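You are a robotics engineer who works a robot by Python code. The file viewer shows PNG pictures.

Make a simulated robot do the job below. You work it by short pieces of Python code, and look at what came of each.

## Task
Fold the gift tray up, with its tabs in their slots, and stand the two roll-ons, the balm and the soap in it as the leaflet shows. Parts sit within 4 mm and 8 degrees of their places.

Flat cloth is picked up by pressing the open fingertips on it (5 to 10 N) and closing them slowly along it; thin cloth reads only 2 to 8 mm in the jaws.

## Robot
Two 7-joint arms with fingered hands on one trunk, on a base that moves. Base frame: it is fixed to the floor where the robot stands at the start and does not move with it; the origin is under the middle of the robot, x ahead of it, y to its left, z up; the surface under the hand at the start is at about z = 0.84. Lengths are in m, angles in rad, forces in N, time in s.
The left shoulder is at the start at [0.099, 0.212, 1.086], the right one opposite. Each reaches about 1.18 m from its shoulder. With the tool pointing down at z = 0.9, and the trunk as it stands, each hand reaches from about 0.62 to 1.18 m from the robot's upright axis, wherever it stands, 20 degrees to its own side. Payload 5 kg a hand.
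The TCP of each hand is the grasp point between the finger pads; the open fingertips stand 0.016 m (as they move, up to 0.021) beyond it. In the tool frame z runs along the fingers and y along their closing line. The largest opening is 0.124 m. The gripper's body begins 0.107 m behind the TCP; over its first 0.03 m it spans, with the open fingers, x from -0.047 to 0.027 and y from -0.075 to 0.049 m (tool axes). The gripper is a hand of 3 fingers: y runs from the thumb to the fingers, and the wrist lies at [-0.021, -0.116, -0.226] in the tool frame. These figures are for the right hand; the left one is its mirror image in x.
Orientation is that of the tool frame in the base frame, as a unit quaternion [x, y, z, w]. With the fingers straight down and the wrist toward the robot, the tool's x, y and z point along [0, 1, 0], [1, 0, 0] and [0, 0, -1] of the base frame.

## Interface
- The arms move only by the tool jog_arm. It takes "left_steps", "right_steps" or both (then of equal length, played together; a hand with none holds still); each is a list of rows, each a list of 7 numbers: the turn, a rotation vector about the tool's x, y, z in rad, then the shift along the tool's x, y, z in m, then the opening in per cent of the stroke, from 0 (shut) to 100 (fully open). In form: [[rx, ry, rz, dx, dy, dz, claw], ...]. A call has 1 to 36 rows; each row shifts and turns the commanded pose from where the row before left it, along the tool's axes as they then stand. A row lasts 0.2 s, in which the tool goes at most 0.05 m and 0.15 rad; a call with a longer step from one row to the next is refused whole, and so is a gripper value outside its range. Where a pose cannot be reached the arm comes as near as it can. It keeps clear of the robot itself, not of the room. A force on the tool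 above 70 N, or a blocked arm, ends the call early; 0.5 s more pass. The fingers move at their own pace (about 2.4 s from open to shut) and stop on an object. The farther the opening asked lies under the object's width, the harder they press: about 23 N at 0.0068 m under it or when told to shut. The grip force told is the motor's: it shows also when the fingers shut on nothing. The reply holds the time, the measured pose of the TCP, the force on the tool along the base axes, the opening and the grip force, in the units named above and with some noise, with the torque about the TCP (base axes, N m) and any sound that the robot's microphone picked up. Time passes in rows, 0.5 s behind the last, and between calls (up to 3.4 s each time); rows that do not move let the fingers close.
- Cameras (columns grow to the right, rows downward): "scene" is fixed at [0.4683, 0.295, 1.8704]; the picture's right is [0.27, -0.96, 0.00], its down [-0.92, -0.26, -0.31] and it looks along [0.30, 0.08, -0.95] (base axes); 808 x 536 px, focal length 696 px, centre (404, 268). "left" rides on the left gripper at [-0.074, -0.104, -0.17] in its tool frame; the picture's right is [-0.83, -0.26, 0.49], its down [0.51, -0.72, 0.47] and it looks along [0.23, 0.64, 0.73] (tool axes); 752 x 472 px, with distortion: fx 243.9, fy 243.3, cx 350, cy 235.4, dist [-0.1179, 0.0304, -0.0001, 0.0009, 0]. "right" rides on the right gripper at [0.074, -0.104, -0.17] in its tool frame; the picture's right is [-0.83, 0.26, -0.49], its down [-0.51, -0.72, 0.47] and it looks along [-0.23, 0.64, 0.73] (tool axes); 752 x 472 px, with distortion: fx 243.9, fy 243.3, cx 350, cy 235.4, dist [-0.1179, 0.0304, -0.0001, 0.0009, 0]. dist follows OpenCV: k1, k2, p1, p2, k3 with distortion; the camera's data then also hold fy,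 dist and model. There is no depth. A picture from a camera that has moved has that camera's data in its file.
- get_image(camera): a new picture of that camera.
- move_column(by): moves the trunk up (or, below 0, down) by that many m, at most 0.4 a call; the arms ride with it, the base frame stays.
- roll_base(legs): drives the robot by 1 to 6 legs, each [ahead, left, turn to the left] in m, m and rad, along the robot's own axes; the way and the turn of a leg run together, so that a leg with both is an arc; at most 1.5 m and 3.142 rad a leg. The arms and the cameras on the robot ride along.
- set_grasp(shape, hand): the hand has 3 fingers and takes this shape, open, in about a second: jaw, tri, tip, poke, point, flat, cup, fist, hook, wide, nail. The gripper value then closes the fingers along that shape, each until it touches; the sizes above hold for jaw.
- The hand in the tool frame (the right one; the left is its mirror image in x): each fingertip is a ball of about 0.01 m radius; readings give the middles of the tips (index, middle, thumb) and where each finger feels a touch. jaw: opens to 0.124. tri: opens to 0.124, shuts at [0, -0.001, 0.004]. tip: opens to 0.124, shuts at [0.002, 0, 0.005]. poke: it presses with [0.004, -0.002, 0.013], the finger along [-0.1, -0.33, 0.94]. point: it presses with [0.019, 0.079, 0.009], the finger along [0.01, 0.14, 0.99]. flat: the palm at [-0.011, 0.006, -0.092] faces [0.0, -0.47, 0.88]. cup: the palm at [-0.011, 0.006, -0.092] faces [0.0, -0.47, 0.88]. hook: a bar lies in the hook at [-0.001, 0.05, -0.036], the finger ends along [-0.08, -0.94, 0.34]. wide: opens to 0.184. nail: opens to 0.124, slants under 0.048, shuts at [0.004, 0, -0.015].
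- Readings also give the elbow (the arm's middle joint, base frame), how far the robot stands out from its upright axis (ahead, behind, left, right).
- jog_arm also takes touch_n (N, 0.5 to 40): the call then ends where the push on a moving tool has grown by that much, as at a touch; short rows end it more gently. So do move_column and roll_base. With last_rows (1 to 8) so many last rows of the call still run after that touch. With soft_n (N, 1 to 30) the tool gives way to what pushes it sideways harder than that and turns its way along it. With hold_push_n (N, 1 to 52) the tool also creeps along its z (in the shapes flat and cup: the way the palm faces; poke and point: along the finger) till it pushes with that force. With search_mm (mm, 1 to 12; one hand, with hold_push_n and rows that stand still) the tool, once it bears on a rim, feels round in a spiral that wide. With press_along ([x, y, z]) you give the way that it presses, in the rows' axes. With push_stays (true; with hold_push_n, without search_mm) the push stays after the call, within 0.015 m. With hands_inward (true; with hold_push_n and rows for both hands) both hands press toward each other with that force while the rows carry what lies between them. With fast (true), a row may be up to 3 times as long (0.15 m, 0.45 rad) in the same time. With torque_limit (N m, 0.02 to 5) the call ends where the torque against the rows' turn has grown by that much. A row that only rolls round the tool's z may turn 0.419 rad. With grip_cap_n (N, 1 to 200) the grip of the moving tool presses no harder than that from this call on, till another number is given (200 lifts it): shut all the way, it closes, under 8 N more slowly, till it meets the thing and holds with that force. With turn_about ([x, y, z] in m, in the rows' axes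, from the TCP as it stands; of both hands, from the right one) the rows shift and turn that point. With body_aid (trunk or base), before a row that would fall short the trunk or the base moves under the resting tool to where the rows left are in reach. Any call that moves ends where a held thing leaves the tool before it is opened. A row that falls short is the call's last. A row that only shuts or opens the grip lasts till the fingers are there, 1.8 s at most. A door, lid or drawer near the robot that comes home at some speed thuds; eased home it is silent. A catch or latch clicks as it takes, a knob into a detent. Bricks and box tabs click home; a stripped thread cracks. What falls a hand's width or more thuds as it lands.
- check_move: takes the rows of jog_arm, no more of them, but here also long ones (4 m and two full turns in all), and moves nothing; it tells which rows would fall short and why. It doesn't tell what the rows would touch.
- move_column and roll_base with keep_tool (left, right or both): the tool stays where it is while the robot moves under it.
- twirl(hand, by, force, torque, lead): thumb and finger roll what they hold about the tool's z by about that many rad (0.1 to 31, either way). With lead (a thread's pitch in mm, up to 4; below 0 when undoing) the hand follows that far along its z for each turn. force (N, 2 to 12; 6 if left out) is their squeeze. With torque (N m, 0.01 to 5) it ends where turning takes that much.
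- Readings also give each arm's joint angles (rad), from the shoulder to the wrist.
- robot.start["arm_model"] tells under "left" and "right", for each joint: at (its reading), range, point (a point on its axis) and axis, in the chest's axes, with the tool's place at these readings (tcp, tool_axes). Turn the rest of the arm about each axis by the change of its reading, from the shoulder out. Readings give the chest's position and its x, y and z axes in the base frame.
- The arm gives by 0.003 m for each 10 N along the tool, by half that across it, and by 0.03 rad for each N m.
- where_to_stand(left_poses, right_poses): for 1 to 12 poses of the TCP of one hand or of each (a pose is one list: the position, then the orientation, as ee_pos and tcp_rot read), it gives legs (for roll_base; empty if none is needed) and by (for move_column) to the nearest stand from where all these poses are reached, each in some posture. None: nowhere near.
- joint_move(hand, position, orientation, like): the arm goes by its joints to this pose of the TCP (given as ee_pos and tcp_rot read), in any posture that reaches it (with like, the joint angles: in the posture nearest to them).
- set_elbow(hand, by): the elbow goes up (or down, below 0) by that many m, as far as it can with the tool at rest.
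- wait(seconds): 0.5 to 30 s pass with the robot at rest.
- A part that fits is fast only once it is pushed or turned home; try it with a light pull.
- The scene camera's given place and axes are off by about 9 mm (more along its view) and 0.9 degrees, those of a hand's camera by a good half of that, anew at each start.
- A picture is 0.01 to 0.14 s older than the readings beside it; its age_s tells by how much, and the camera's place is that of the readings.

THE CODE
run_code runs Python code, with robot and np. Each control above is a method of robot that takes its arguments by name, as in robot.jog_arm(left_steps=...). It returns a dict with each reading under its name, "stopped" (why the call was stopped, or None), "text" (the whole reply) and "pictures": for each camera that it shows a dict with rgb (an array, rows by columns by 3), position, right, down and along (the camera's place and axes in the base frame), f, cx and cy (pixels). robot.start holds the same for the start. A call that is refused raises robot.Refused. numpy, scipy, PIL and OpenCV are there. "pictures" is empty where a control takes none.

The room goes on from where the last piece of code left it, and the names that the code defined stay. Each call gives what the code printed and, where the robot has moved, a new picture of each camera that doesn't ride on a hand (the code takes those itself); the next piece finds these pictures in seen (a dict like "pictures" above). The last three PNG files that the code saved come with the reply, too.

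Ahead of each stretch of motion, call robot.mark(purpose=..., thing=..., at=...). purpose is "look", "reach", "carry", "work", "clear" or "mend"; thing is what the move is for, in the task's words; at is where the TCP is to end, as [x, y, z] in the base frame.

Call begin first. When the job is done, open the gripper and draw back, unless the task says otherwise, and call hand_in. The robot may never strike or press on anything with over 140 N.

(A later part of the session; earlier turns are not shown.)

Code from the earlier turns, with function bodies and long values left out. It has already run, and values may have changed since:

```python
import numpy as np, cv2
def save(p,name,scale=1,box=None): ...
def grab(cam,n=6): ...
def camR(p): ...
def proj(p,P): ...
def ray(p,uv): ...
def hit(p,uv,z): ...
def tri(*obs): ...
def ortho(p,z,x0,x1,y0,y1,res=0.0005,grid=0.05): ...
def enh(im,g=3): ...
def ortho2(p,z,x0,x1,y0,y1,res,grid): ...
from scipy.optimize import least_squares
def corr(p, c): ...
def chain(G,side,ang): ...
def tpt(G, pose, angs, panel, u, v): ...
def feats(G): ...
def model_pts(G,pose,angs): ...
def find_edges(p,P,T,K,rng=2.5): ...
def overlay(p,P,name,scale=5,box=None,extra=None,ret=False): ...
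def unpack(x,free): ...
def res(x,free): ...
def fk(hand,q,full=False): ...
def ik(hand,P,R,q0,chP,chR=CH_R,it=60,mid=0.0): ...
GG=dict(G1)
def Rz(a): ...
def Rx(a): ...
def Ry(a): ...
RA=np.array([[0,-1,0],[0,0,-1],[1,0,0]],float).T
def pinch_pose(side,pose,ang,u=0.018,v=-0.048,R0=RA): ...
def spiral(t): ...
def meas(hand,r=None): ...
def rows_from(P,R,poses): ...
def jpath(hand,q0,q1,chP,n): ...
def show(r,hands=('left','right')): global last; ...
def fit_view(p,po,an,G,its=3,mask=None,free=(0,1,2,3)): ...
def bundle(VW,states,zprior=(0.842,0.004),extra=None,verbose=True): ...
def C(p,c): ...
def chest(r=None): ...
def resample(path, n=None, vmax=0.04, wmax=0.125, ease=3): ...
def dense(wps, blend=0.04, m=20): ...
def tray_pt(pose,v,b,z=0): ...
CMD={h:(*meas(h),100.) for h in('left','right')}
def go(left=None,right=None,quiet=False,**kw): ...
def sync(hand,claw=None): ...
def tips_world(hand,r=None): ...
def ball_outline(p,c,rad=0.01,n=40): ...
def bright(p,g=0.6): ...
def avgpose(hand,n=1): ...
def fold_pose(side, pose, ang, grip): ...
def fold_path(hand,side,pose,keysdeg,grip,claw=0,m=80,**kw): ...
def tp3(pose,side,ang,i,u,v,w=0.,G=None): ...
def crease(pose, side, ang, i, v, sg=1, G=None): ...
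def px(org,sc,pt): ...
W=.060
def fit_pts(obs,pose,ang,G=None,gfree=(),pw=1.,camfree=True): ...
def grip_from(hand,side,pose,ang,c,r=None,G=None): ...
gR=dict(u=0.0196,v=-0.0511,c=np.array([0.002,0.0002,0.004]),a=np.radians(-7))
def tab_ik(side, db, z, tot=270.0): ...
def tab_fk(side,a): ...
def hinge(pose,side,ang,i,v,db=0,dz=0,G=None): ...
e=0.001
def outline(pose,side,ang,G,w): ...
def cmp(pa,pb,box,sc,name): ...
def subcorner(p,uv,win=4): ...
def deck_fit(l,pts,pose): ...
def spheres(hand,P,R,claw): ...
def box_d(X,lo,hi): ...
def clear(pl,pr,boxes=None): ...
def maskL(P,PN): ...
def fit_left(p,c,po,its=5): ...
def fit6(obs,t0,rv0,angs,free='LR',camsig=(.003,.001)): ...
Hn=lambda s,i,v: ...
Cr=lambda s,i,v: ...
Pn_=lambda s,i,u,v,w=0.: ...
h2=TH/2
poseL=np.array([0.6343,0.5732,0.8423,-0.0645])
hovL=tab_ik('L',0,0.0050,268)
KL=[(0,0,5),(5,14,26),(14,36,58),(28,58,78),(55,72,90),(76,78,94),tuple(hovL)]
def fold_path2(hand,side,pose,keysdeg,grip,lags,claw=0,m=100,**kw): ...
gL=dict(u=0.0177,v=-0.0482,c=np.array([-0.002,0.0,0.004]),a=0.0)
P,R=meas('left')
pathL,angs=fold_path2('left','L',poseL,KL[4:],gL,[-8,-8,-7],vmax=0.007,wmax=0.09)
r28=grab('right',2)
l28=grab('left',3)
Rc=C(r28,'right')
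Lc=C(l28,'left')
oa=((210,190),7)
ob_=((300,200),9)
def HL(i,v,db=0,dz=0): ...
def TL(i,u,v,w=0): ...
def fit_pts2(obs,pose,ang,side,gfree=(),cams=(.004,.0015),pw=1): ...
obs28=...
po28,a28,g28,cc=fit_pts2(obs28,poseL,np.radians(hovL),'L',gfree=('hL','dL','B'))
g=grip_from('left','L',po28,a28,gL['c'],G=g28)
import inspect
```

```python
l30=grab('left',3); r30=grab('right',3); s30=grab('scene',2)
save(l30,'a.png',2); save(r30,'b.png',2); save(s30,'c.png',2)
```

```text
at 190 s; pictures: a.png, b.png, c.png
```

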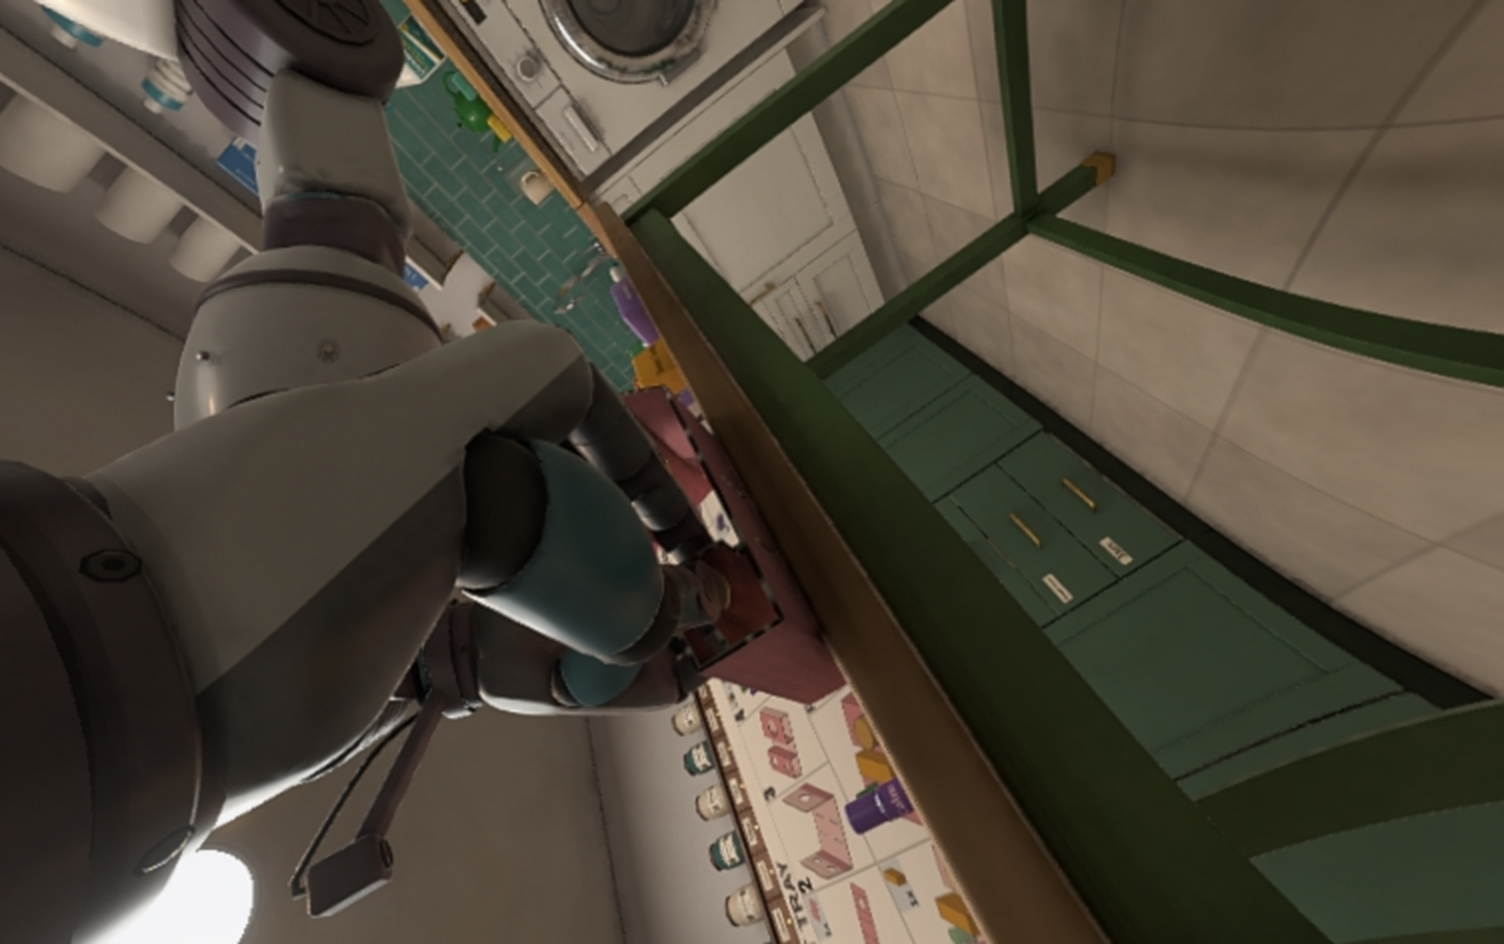

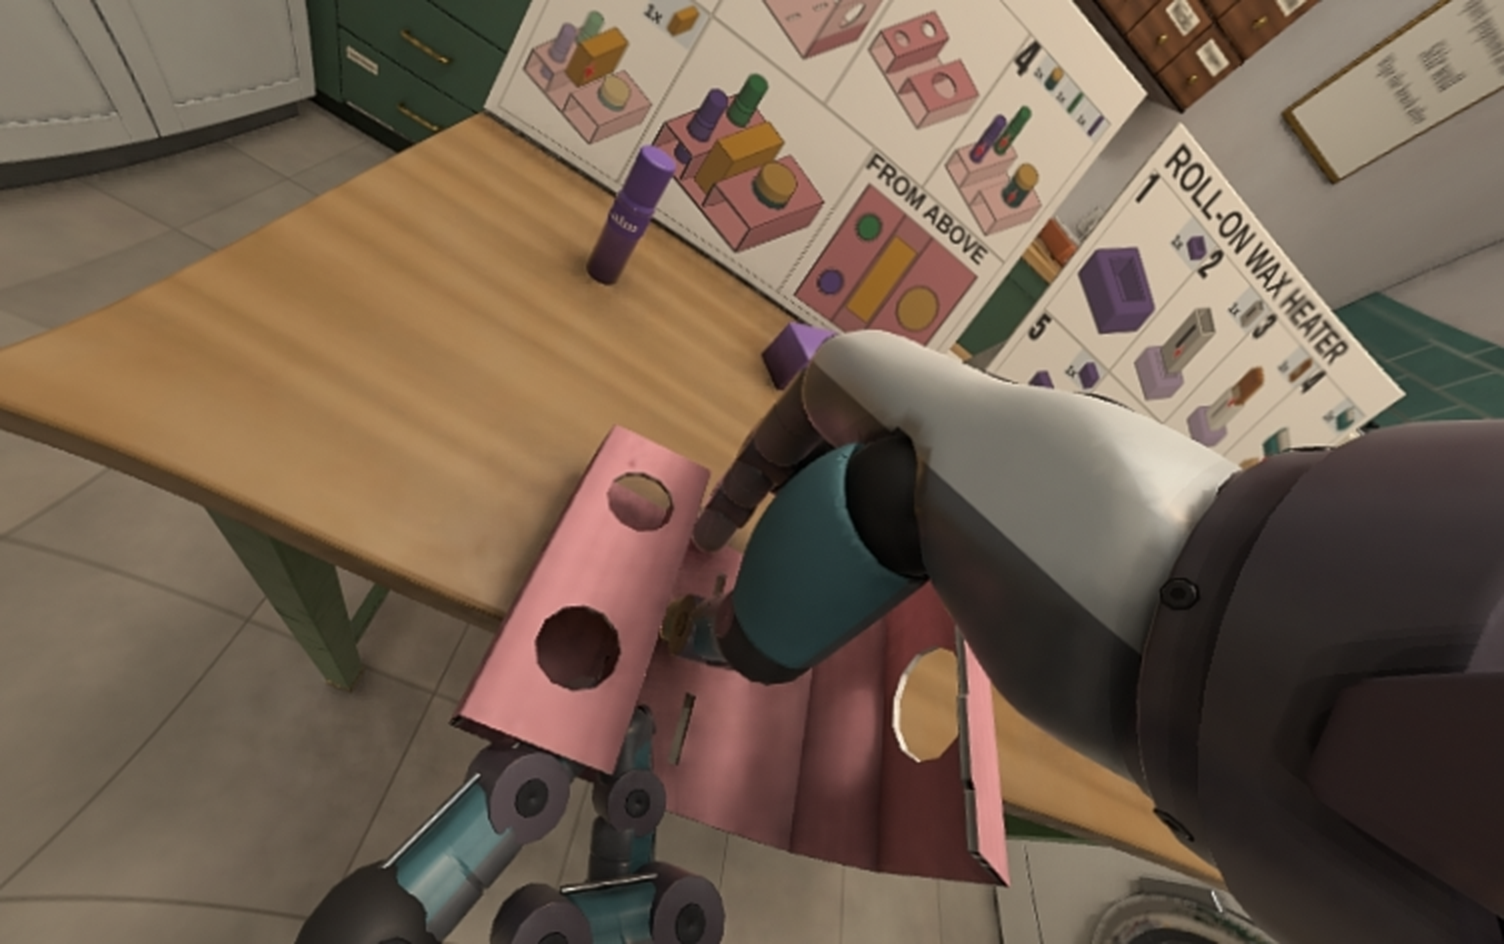

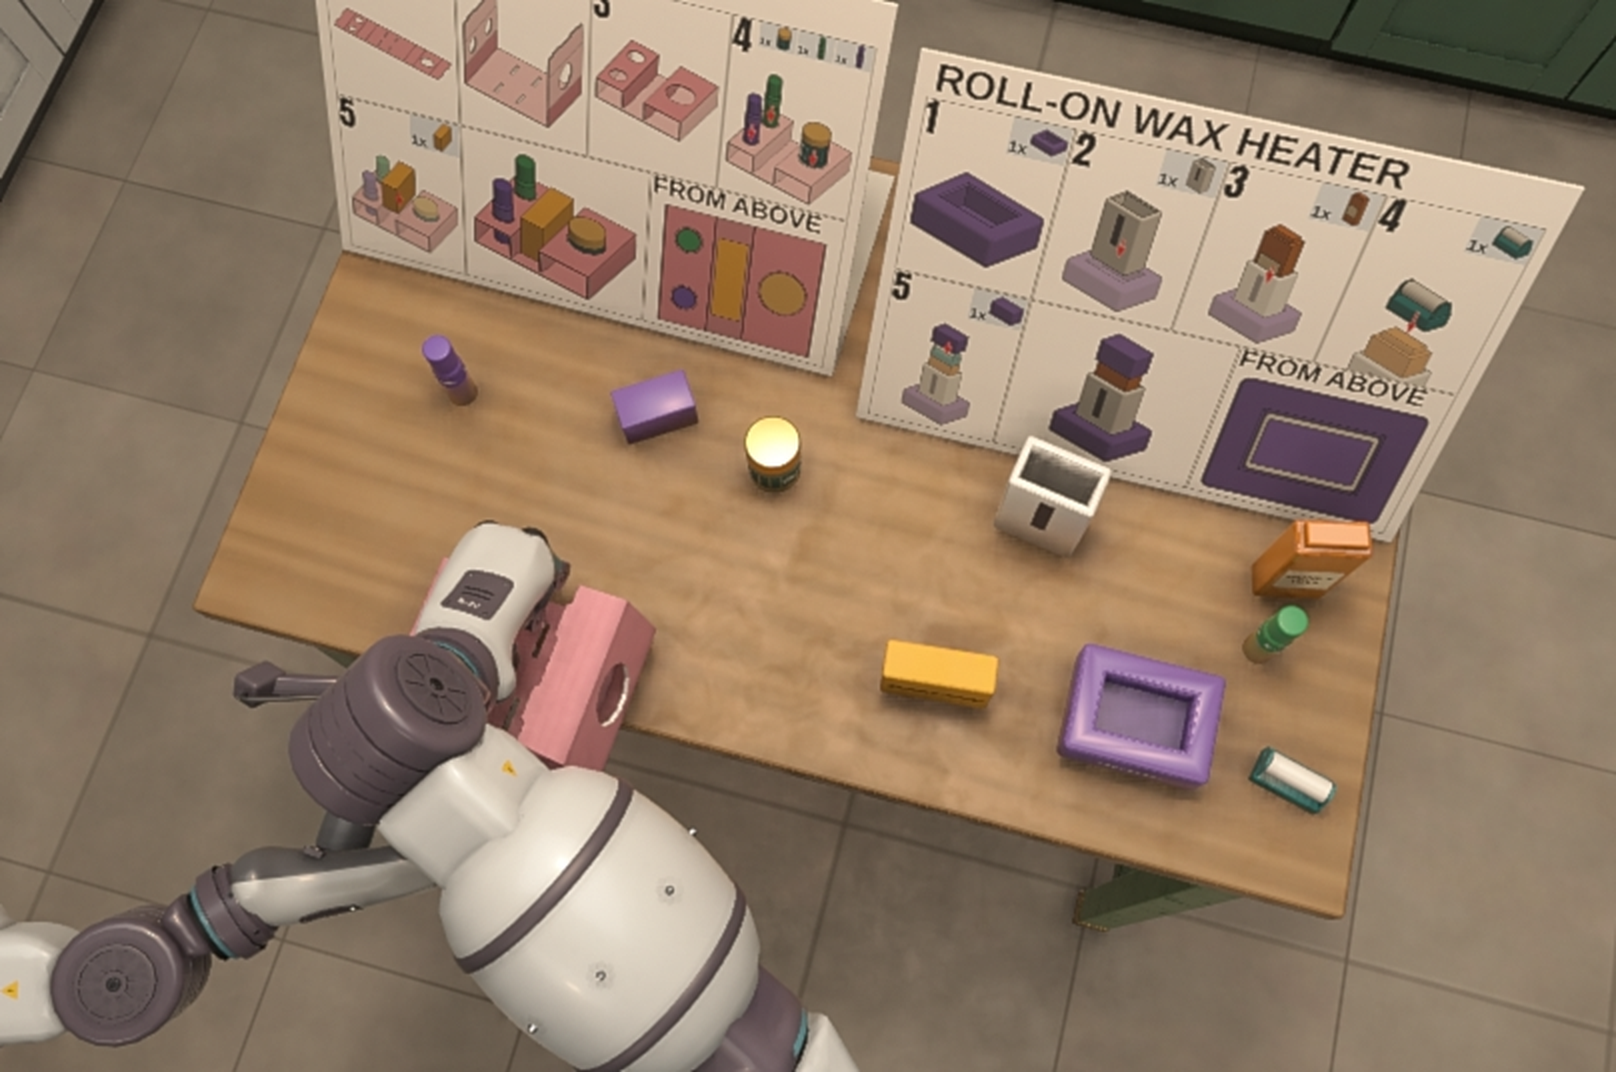

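```python
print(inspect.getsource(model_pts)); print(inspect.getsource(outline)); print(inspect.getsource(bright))
try: print(HL,TL)
except Exception as e: print(e)
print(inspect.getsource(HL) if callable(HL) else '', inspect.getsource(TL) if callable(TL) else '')
print(C(l30,'left')['position'],C(r30,'right')['position'])
im=l30['rgb'].astype(float); im=(255*(im/255)**0.55).astype(np.uint8)
save(im,'a.png',8,(295,180,440,365)); 
im=r30['rgb'].astype(float); im=(255*(im/255)**0.7).astype(np.uint8)
save(im,'b.png',6,(210,200,400,430))
```

```text
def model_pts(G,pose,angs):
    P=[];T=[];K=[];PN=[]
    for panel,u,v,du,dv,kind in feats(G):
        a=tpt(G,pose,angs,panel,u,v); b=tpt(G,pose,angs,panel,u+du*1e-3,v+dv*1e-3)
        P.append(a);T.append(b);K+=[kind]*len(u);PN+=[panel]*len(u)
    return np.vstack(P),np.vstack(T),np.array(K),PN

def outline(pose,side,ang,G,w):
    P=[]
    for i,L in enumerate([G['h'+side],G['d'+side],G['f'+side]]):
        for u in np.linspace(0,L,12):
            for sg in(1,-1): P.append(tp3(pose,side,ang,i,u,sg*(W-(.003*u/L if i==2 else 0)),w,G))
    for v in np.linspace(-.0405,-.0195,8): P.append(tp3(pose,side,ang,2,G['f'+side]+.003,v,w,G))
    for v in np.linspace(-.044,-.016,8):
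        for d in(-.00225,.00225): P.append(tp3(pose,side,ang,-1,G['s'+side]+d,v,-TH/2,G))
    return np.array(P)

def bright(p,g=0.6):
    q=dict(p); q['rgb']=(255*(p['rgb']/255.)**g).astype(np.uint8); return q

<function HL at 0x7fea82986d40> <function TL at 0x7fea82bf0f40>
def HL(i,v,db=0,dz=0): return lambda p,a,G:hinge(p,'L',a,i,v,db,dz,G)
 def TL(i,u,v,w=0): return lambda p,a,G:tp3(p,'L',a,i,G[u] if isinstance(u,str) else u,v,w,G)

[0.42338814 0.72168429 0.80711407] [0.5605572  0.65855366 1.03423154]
at 190 s; pictures: a.png, b.png
```

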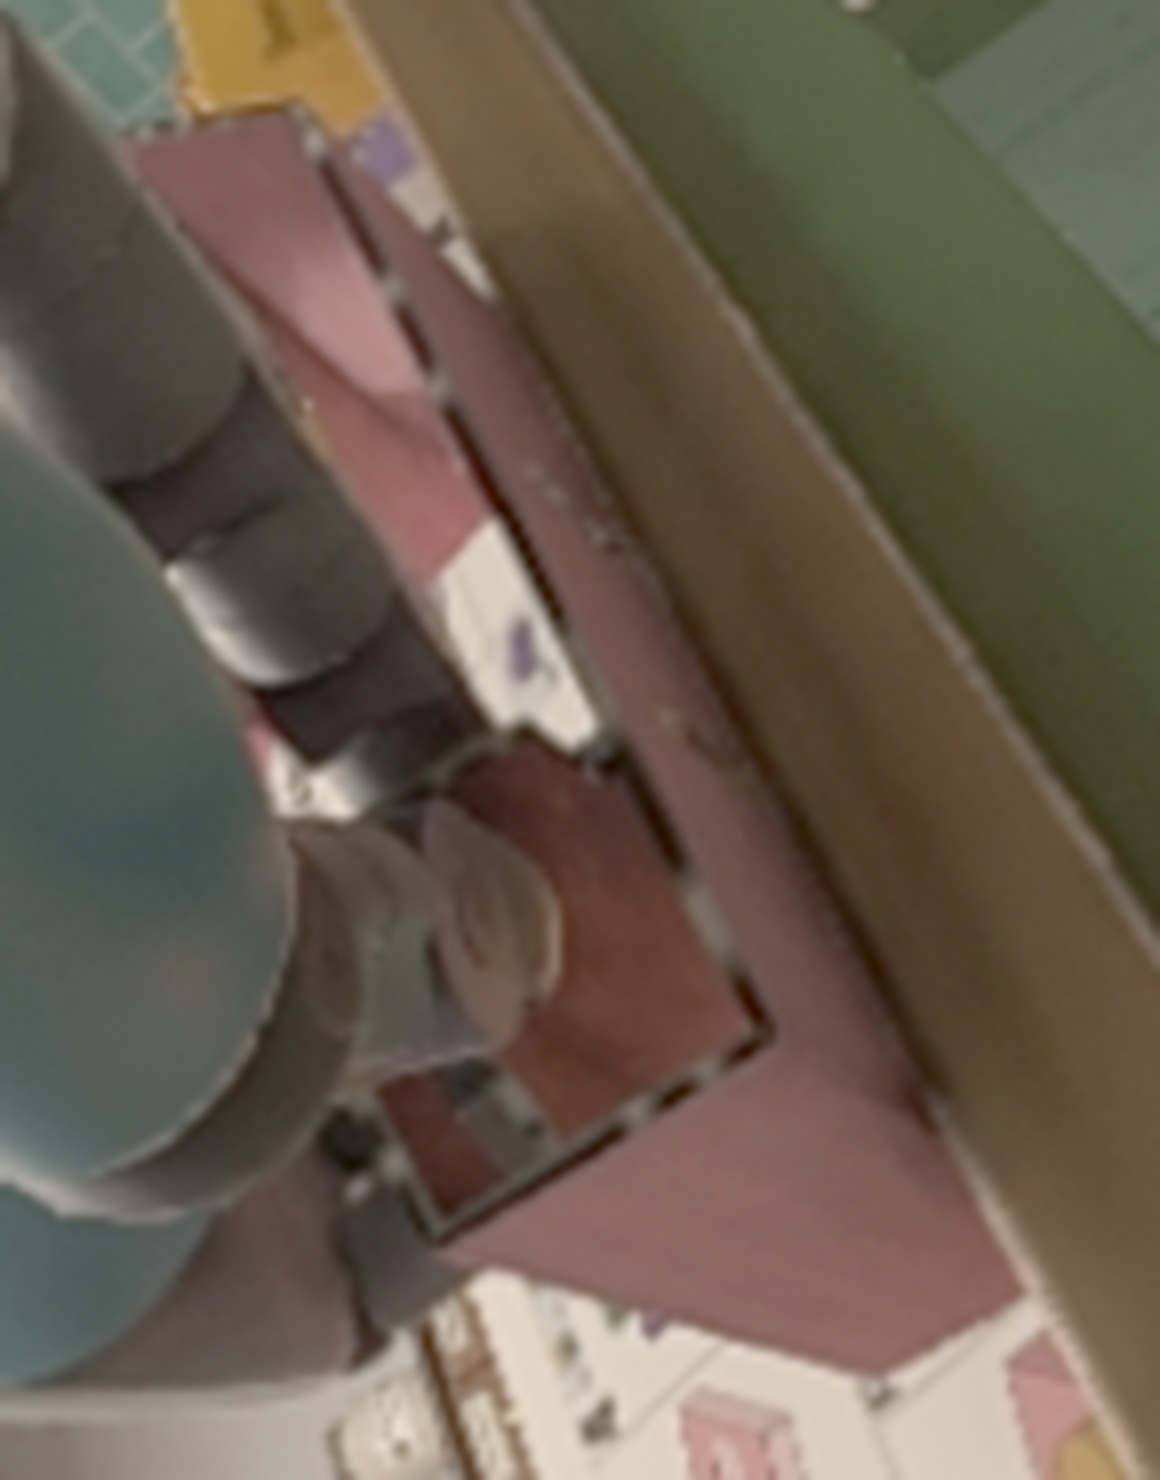

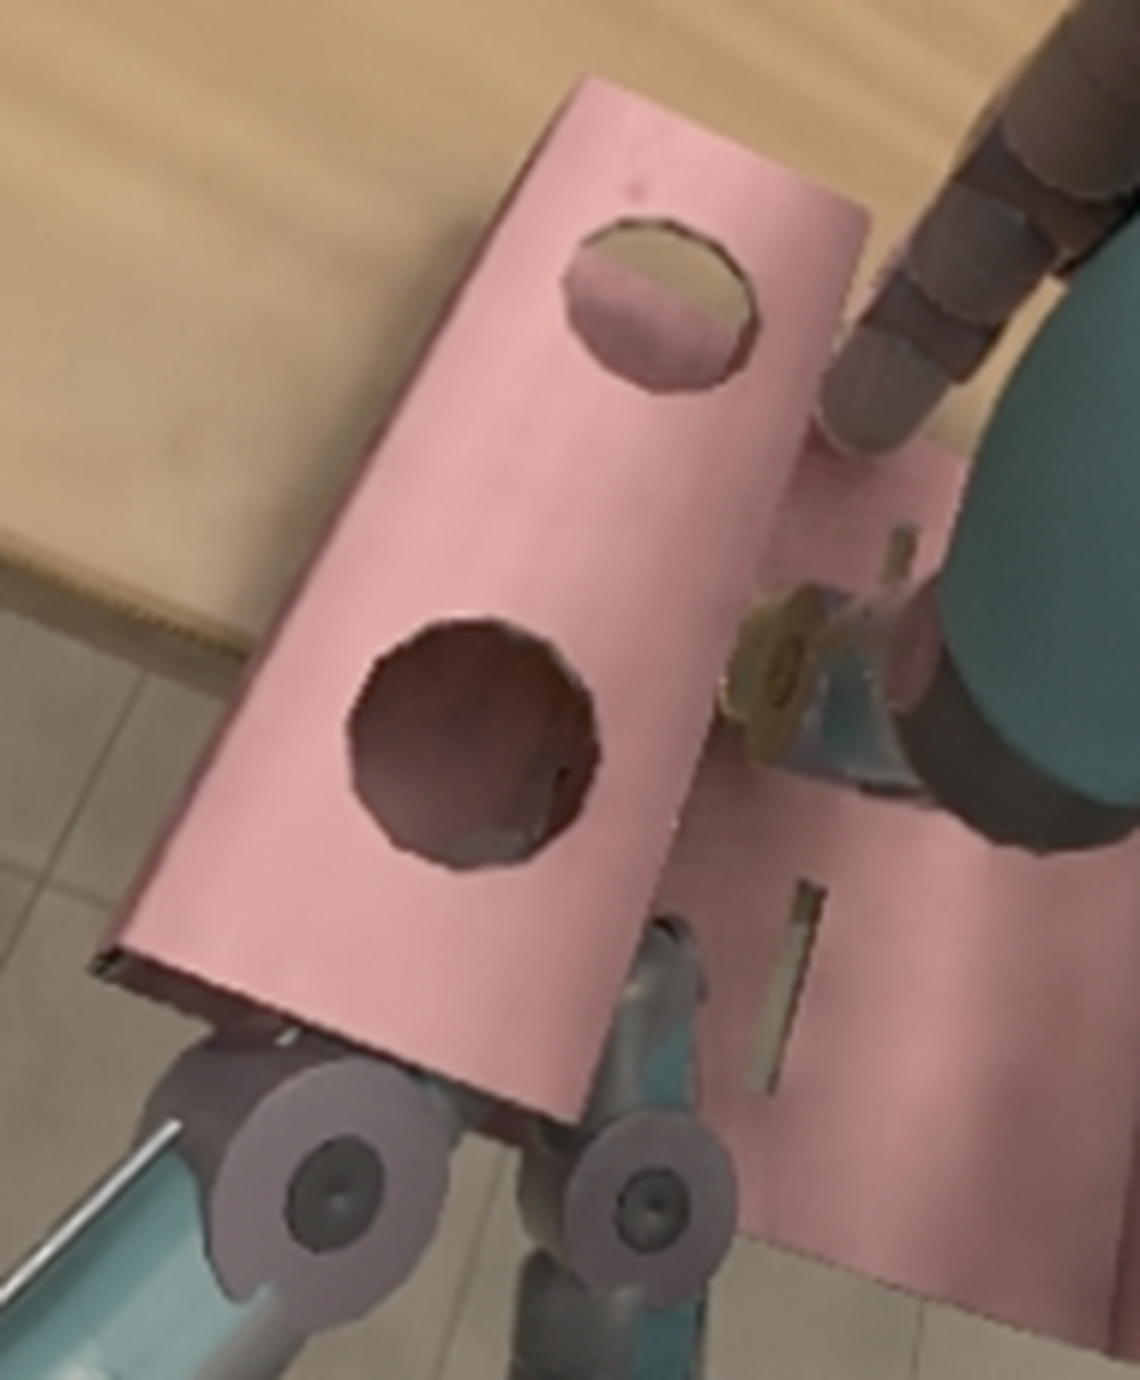

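```python
cL=np.array([-0.002,0,0.004])
P0,R0,_=CMD['left']; X0=P0+R0@cL
yaw=-0.062
def lp(X,tot): 
    R=Rz(yaw)@Rx(np.radians(tot))@RA; return (X-R@cL,R,0)
X1=X0+np.array([0,-0.001,-0.0036])
path=[lp(X0+(X1-X0)*t,275-6*t) for t in (0.25,0.5,0.75,1,1)]
robot.mark(purpose='work',thing='gift tray: left tabs into their slots',at=path[-1][0].tolist())
r=go(left=path)
l31=grab('left',3); r31=grab('right',3)
im=bright(l31,.55); save(im,'a.png',8,(295,180,440,365)); 
save(bright(r31,.7),'b.png',6,(210,200,400,430))
```

```text
t 191.1 stopped: None
left pos [0.5832, 0.6035, 0.8666] rot [0.708, -0.018, 0.706, 0.027] F [-0.3, 0.9, 0.3] T [-0.04, 0.01, -0.06] open 0.0008 grip 23.1
   tips [[-0.0038, 0.008, 0.005], [0.013, -0.0024, -0.0718], [0.0007, -0.0088, 0.0021]] q [1.768, 0.948, -1.539, 2.126, -0.646, -0.506, 0.305]
  > left_touch: [[-0.0034, 0.0006, 0.0048], -, [0.0001, -0.0015, 0.0036]]
  > right_touch: [[0.0064, 0.0244, 0.0158], -, [0.0058, -0.0283, 0.0161]]
  > left joints allow a turn about the tool's z of: [3.142, -4.712]
left off by mm [-0.9 -0.7  1.7] deg [ 0.27  0.12 -0.09]
at 191 s; pictures: scene, a.png, b.png
```

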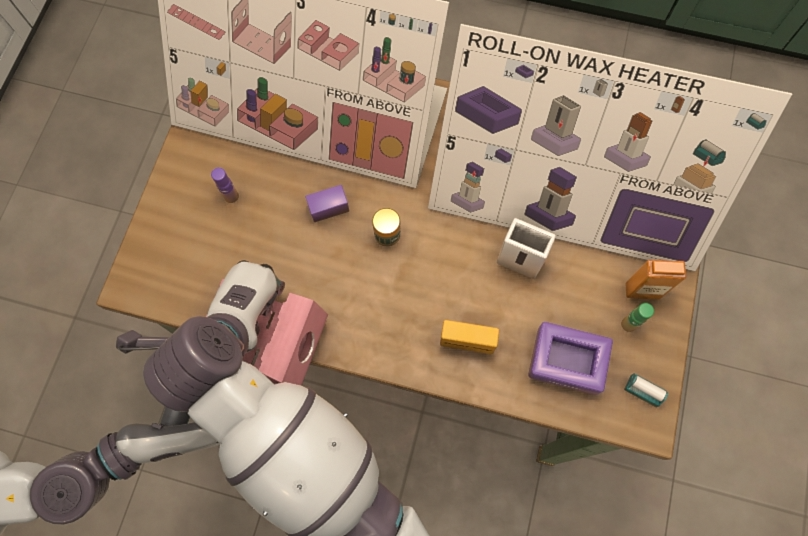

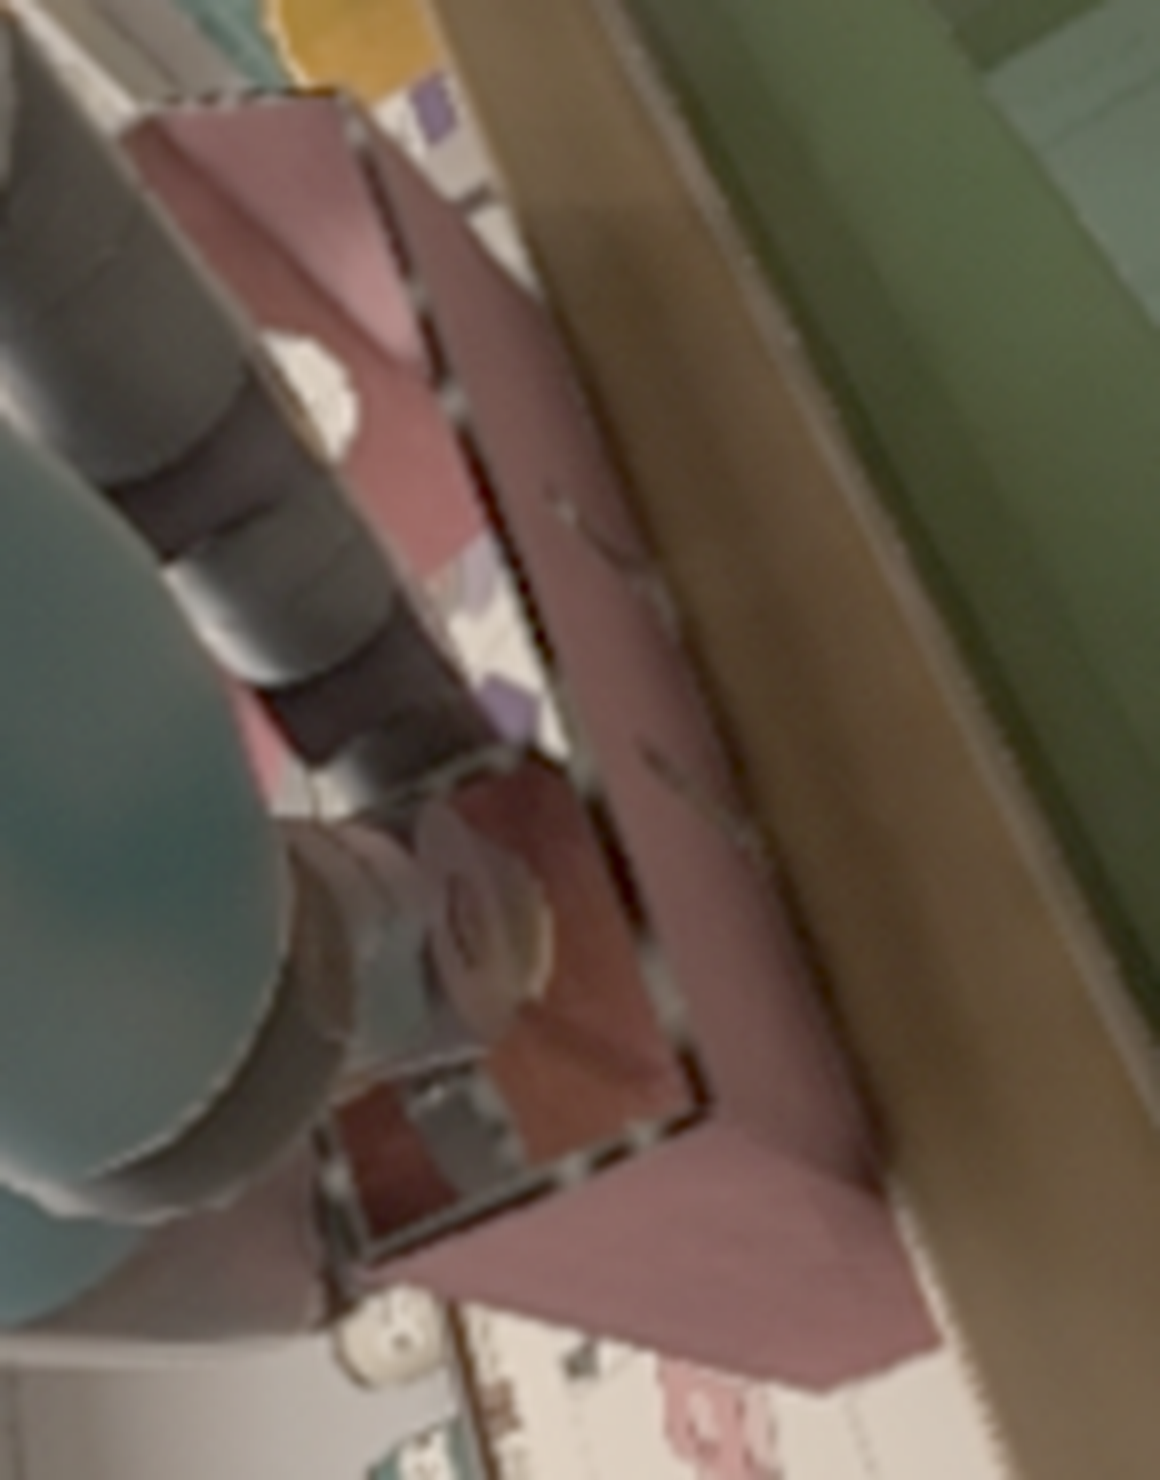

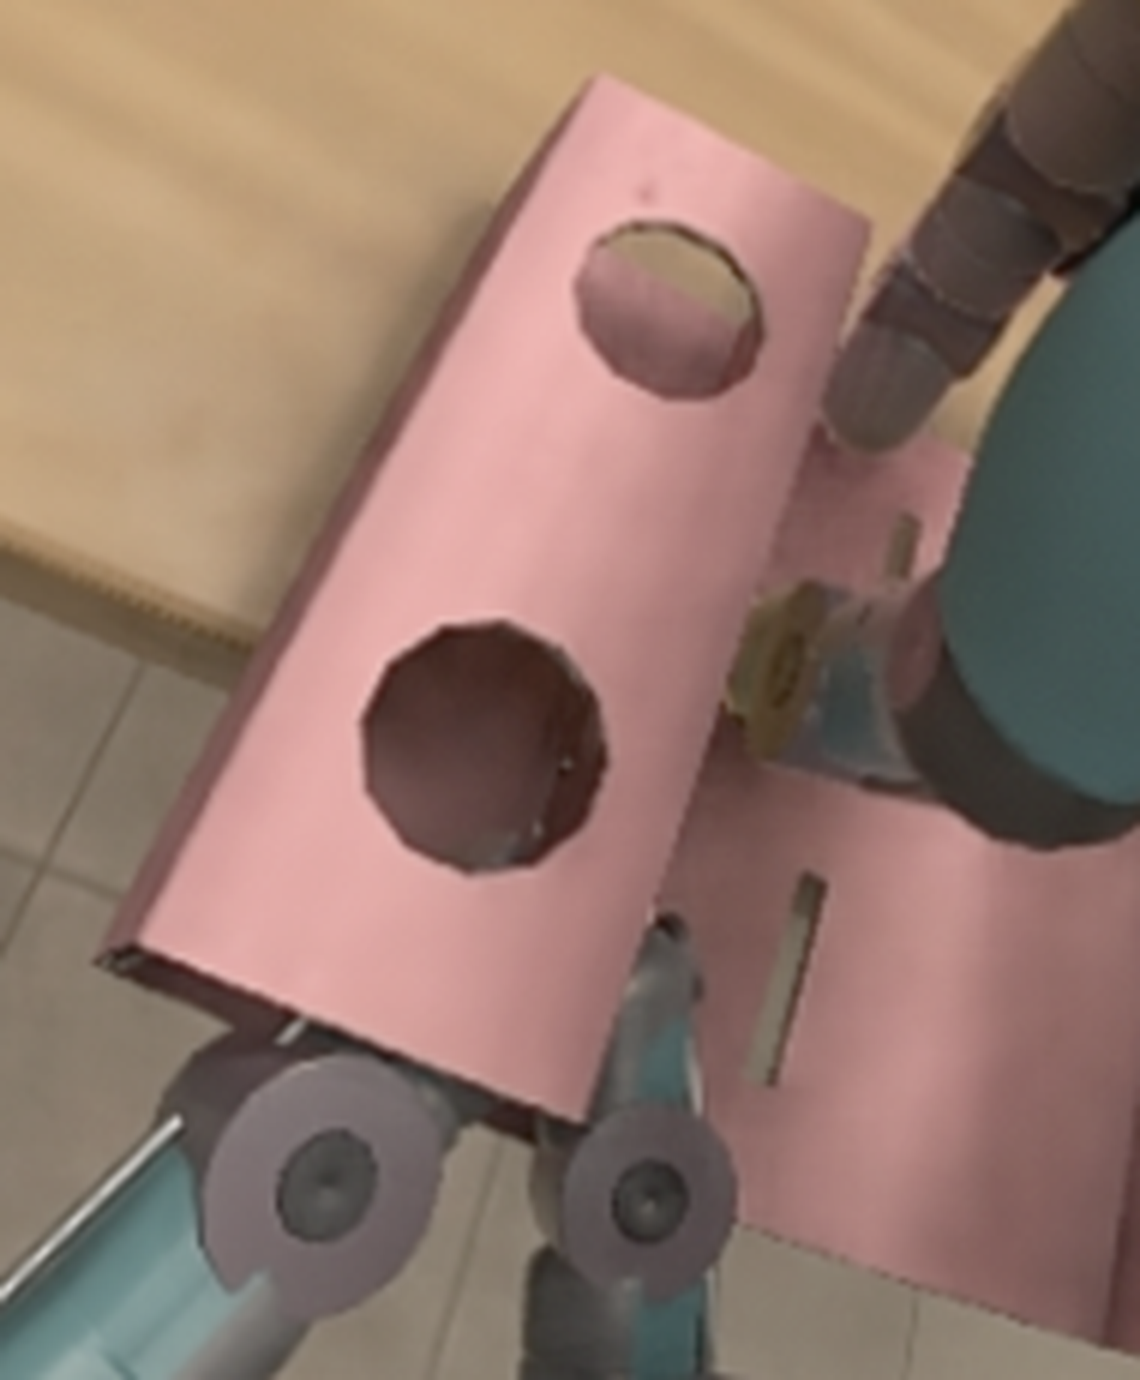

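```python
pl=C(l31,'left'); pr=C(r31,'right')
oL=lambda pt:px((295,180),8,pt); oR=lambda pt:px((210,200),6,pt)
HR=lambda i,v,db=0,dz=0:(lambda p,a,G:hinge(p,'R',np.radians([53.6,52.2,56]),i,v,db,dz,G))
BP=lambda v,b,z=0:(lambda p,a,G:tray_pt(p,v,b,z))
obs=[(pl,oL((702,1104)),HL(0,-.06)),(pl,oL((371,1254)),HL(1,-.06)),(pl,oL((825,1392)),HL(1,.06,.001,0)),
     (pl,oL((522,752)),TL(2,'fL',-.057)),(pl,oL((345,103)),HR(0,-.06)),
     (pr,oR((138,945)),TL(1,0,-.06,-.001)),(pr,oR((587,1125)),TL(1,'dL',-.06,-.001)),(pr,oR((597,72)),TL(1,0,.06,-.001)),(pr,oR((873,222)),TL(1,'dL',.06,-.001)),
     (pr,oR((484,748)),TL(1,'cL',-.030,-.001)),(pr,oR((670,311)),TL(1,'cL',.030,-.001)),
     (pr,oR((815,877)),BP(-.016,-.0094,.001)),(pr,oR((762,1083)),BP(-.044,-.0094,.001)),(pr,oR((908,517)),BP(.044,-.0094,.001)),(pr,oR((103,965)),HL(0,-.06))]
po31,a31,g31,cc=fit_pts2(obs,po28,a28,'L',('hL','dL','B'))
overlay(bright(cc[0],.55),outline(po31,'L',a31,g31,0),'a.png',8,(295,180,440,365))
overlay(bright(cc[1],.6),outline(po31,'L',a31,g31,0),'b.png',6,(210,200,400,430))
print(grip_from('left','L',po31,a31,cL,G=g31))
```

```text
pose [ 0.634   0.572   0.8425 -0.0519] ang [ 90.3  83.6 100. ] +- [0.5 0.9 1.2] sum 273.9 {'hL': 35.2, 'dL': 44.8, 'B': 71.5}
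[[-0.1, -0.1], [-0.1, 0.3], [0.0, 0.1], [0.4, -0.1], [-0.2, -0.3], [0.8, 0.4], [-0.4, -0.5], [0.2, 0.7], [0.7, -0.3], [0.1, -0.7], [-0.3, -0.4], [-0.1, -0.2], [-0.6, 0.1], [0.2, -0.1], [-0.3, 1.2]]
[[ 0.0007 -0.0003  0.0001  0.0002  0.0003 -0.0029]
 [-0.0003 -0.0006  0.0008  0.0013 -0.0001  0.0013]]
tab db,z mm [-1.3  3.2] crease3 [26.8 40. ]
u,v,w [ 0.018  -0.0484  0.0007] tool vs flap deg [-0.7 -0.1 -4.6]
{'u': np.float64(0.018005855904338768), 'v': np.float64(-0.0483894320417056), 'c': array([-0.00205894,  0.00072865,  0.00400867]), 'a': np.float64(0.08071899925641474)}
at 191 s; pictures: a.png, b.png
```

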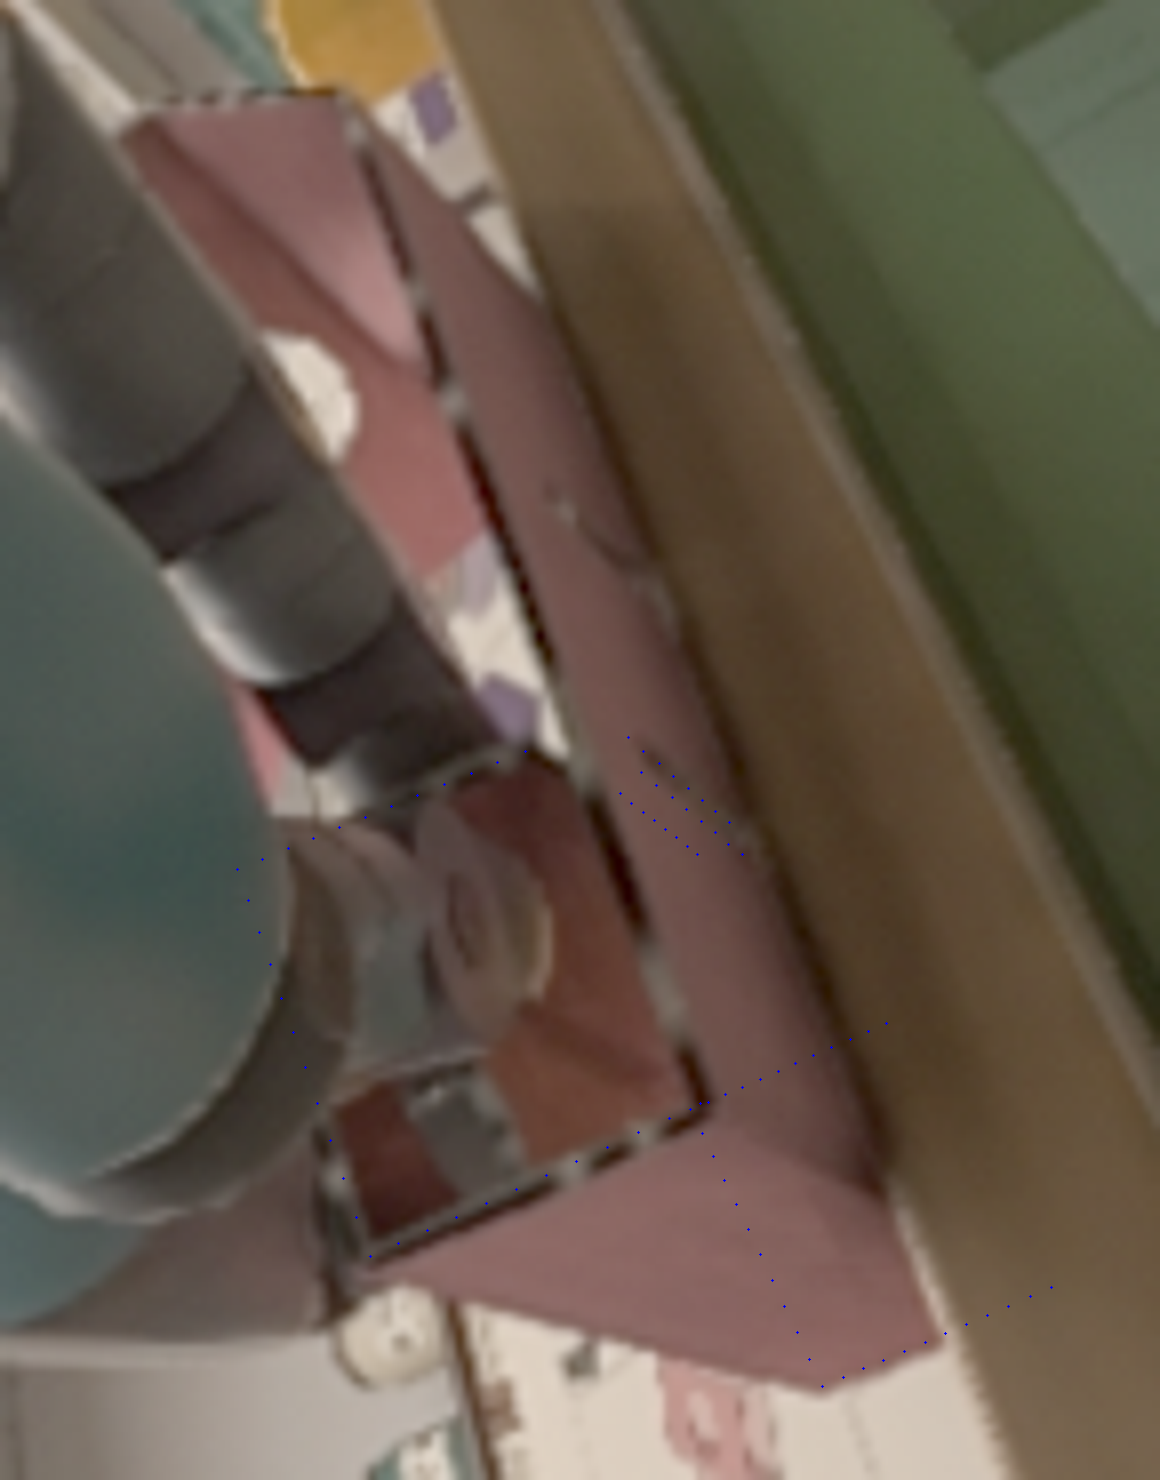

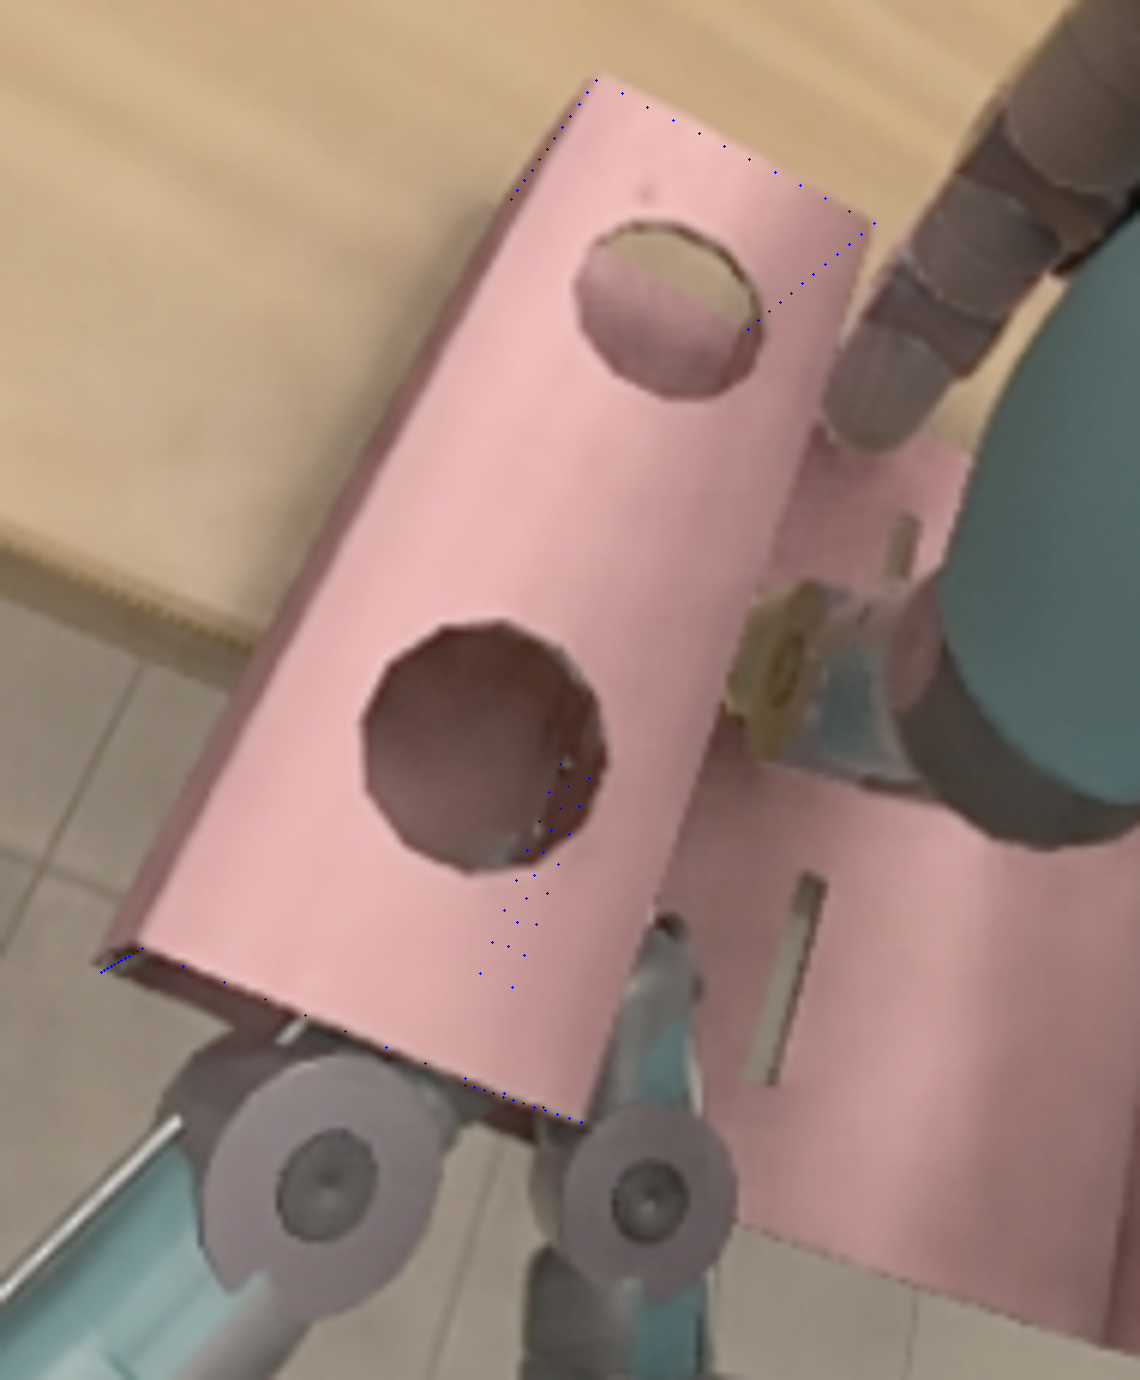

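```python
P0,R0,_=CMD['left']; X0=P0+R0@cL
seq=[(-0.0002,-0.0004,267),(-0.0003,-0.001,265.5),(-0.0003,-0.0018,265),(-0.0003,-0.0026,265),(-0.0003,-0.0034,265),(-0.0003,-0.0042,265),(-0.0003,-0.005,265),(-0.0003,-0.0058,265),(-0.0003,-0.0064,265)]
path=[lp(X0+np.array([0,dy,dz]),t) for dy,dz,t in seq]
robot.mark(purpose='work',thing='gift tray: left tabs into their slots',at=path[-1][0].tolist())
r=go(left=path,touch_n=6)
print(r['text'][-600:])
l32=grab('left',3); r32=grab('right',3)
save(bright(l32,.55),'a.png',8,(295,180,440,365)); 
save(bright(r32,.7),'b.png',6,(210,200,400,430))
```

```text
t 193.5 stopped: None
left pos [0.5825, 0.6039, 0.8609] rot [0.706, 0.003, 0.706, 0.051] F [-1.1, -0.6, 4.6] T [-0.02, -0.02, -0.01] open 0.0 grip 23.0
   tips [[-0.0038, 0.008, 0.005], [0.013, -0.0024, -0.0718], [0.0008, -0.0088, 0.0028]] q [1.686, 0.942, -1.468, 2.112, -0.744, -0.489, 0.401]
  > left_touch: [[-0.003, 0.0013, 0.0049], -, [-0.0005, -0.0012, 0.0029]]
  > right_touch: [[0.0059, 0.0245, 0.017], -, [0.0044, -0.0284, 0.0159]]
  > left joints allow a turn about the tool's z of: [3.316, -4.538]
  > heard: click, click
left off by mm [-1.6 -0.1  2.4] deg [ 0.61 -0.19 -0.34]
.0015, 0.023, 0.0051], [-0.0124, -0.0042, -0.0579], [0.0, -0.0239, 0.0023]]
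right_touch: [[0.0059, 0.0245, 0.017], -, [0.0044, -0.0284, 0.0159]]
right_joint angles: [1.805, 0.335, -1.035, 1.628, 0.586, -1.667, 1.035]
right_elbow: [0.3319, 0.2089, 0.9265]
left joints allow a turn about the tool's z of: [3.316, -4.538]
trunk travel left (down, up): [-0.275, 0.289]
robot x, y, heading: [-0.1982, 0.547, 0.004]
stands out: [0.918, 0.298, 0.657, 0.43]
chest position: [-0.1189, 0.5472, 1.0982]
chest axes: [[0.8088, 0.0033, -0.5881], [-0.004, 1.0, 0.0002], [0.5881, 0.0022, 0.8088]]
heard: click, click
at 193 s; pictures: scene, a.png, b.png
```

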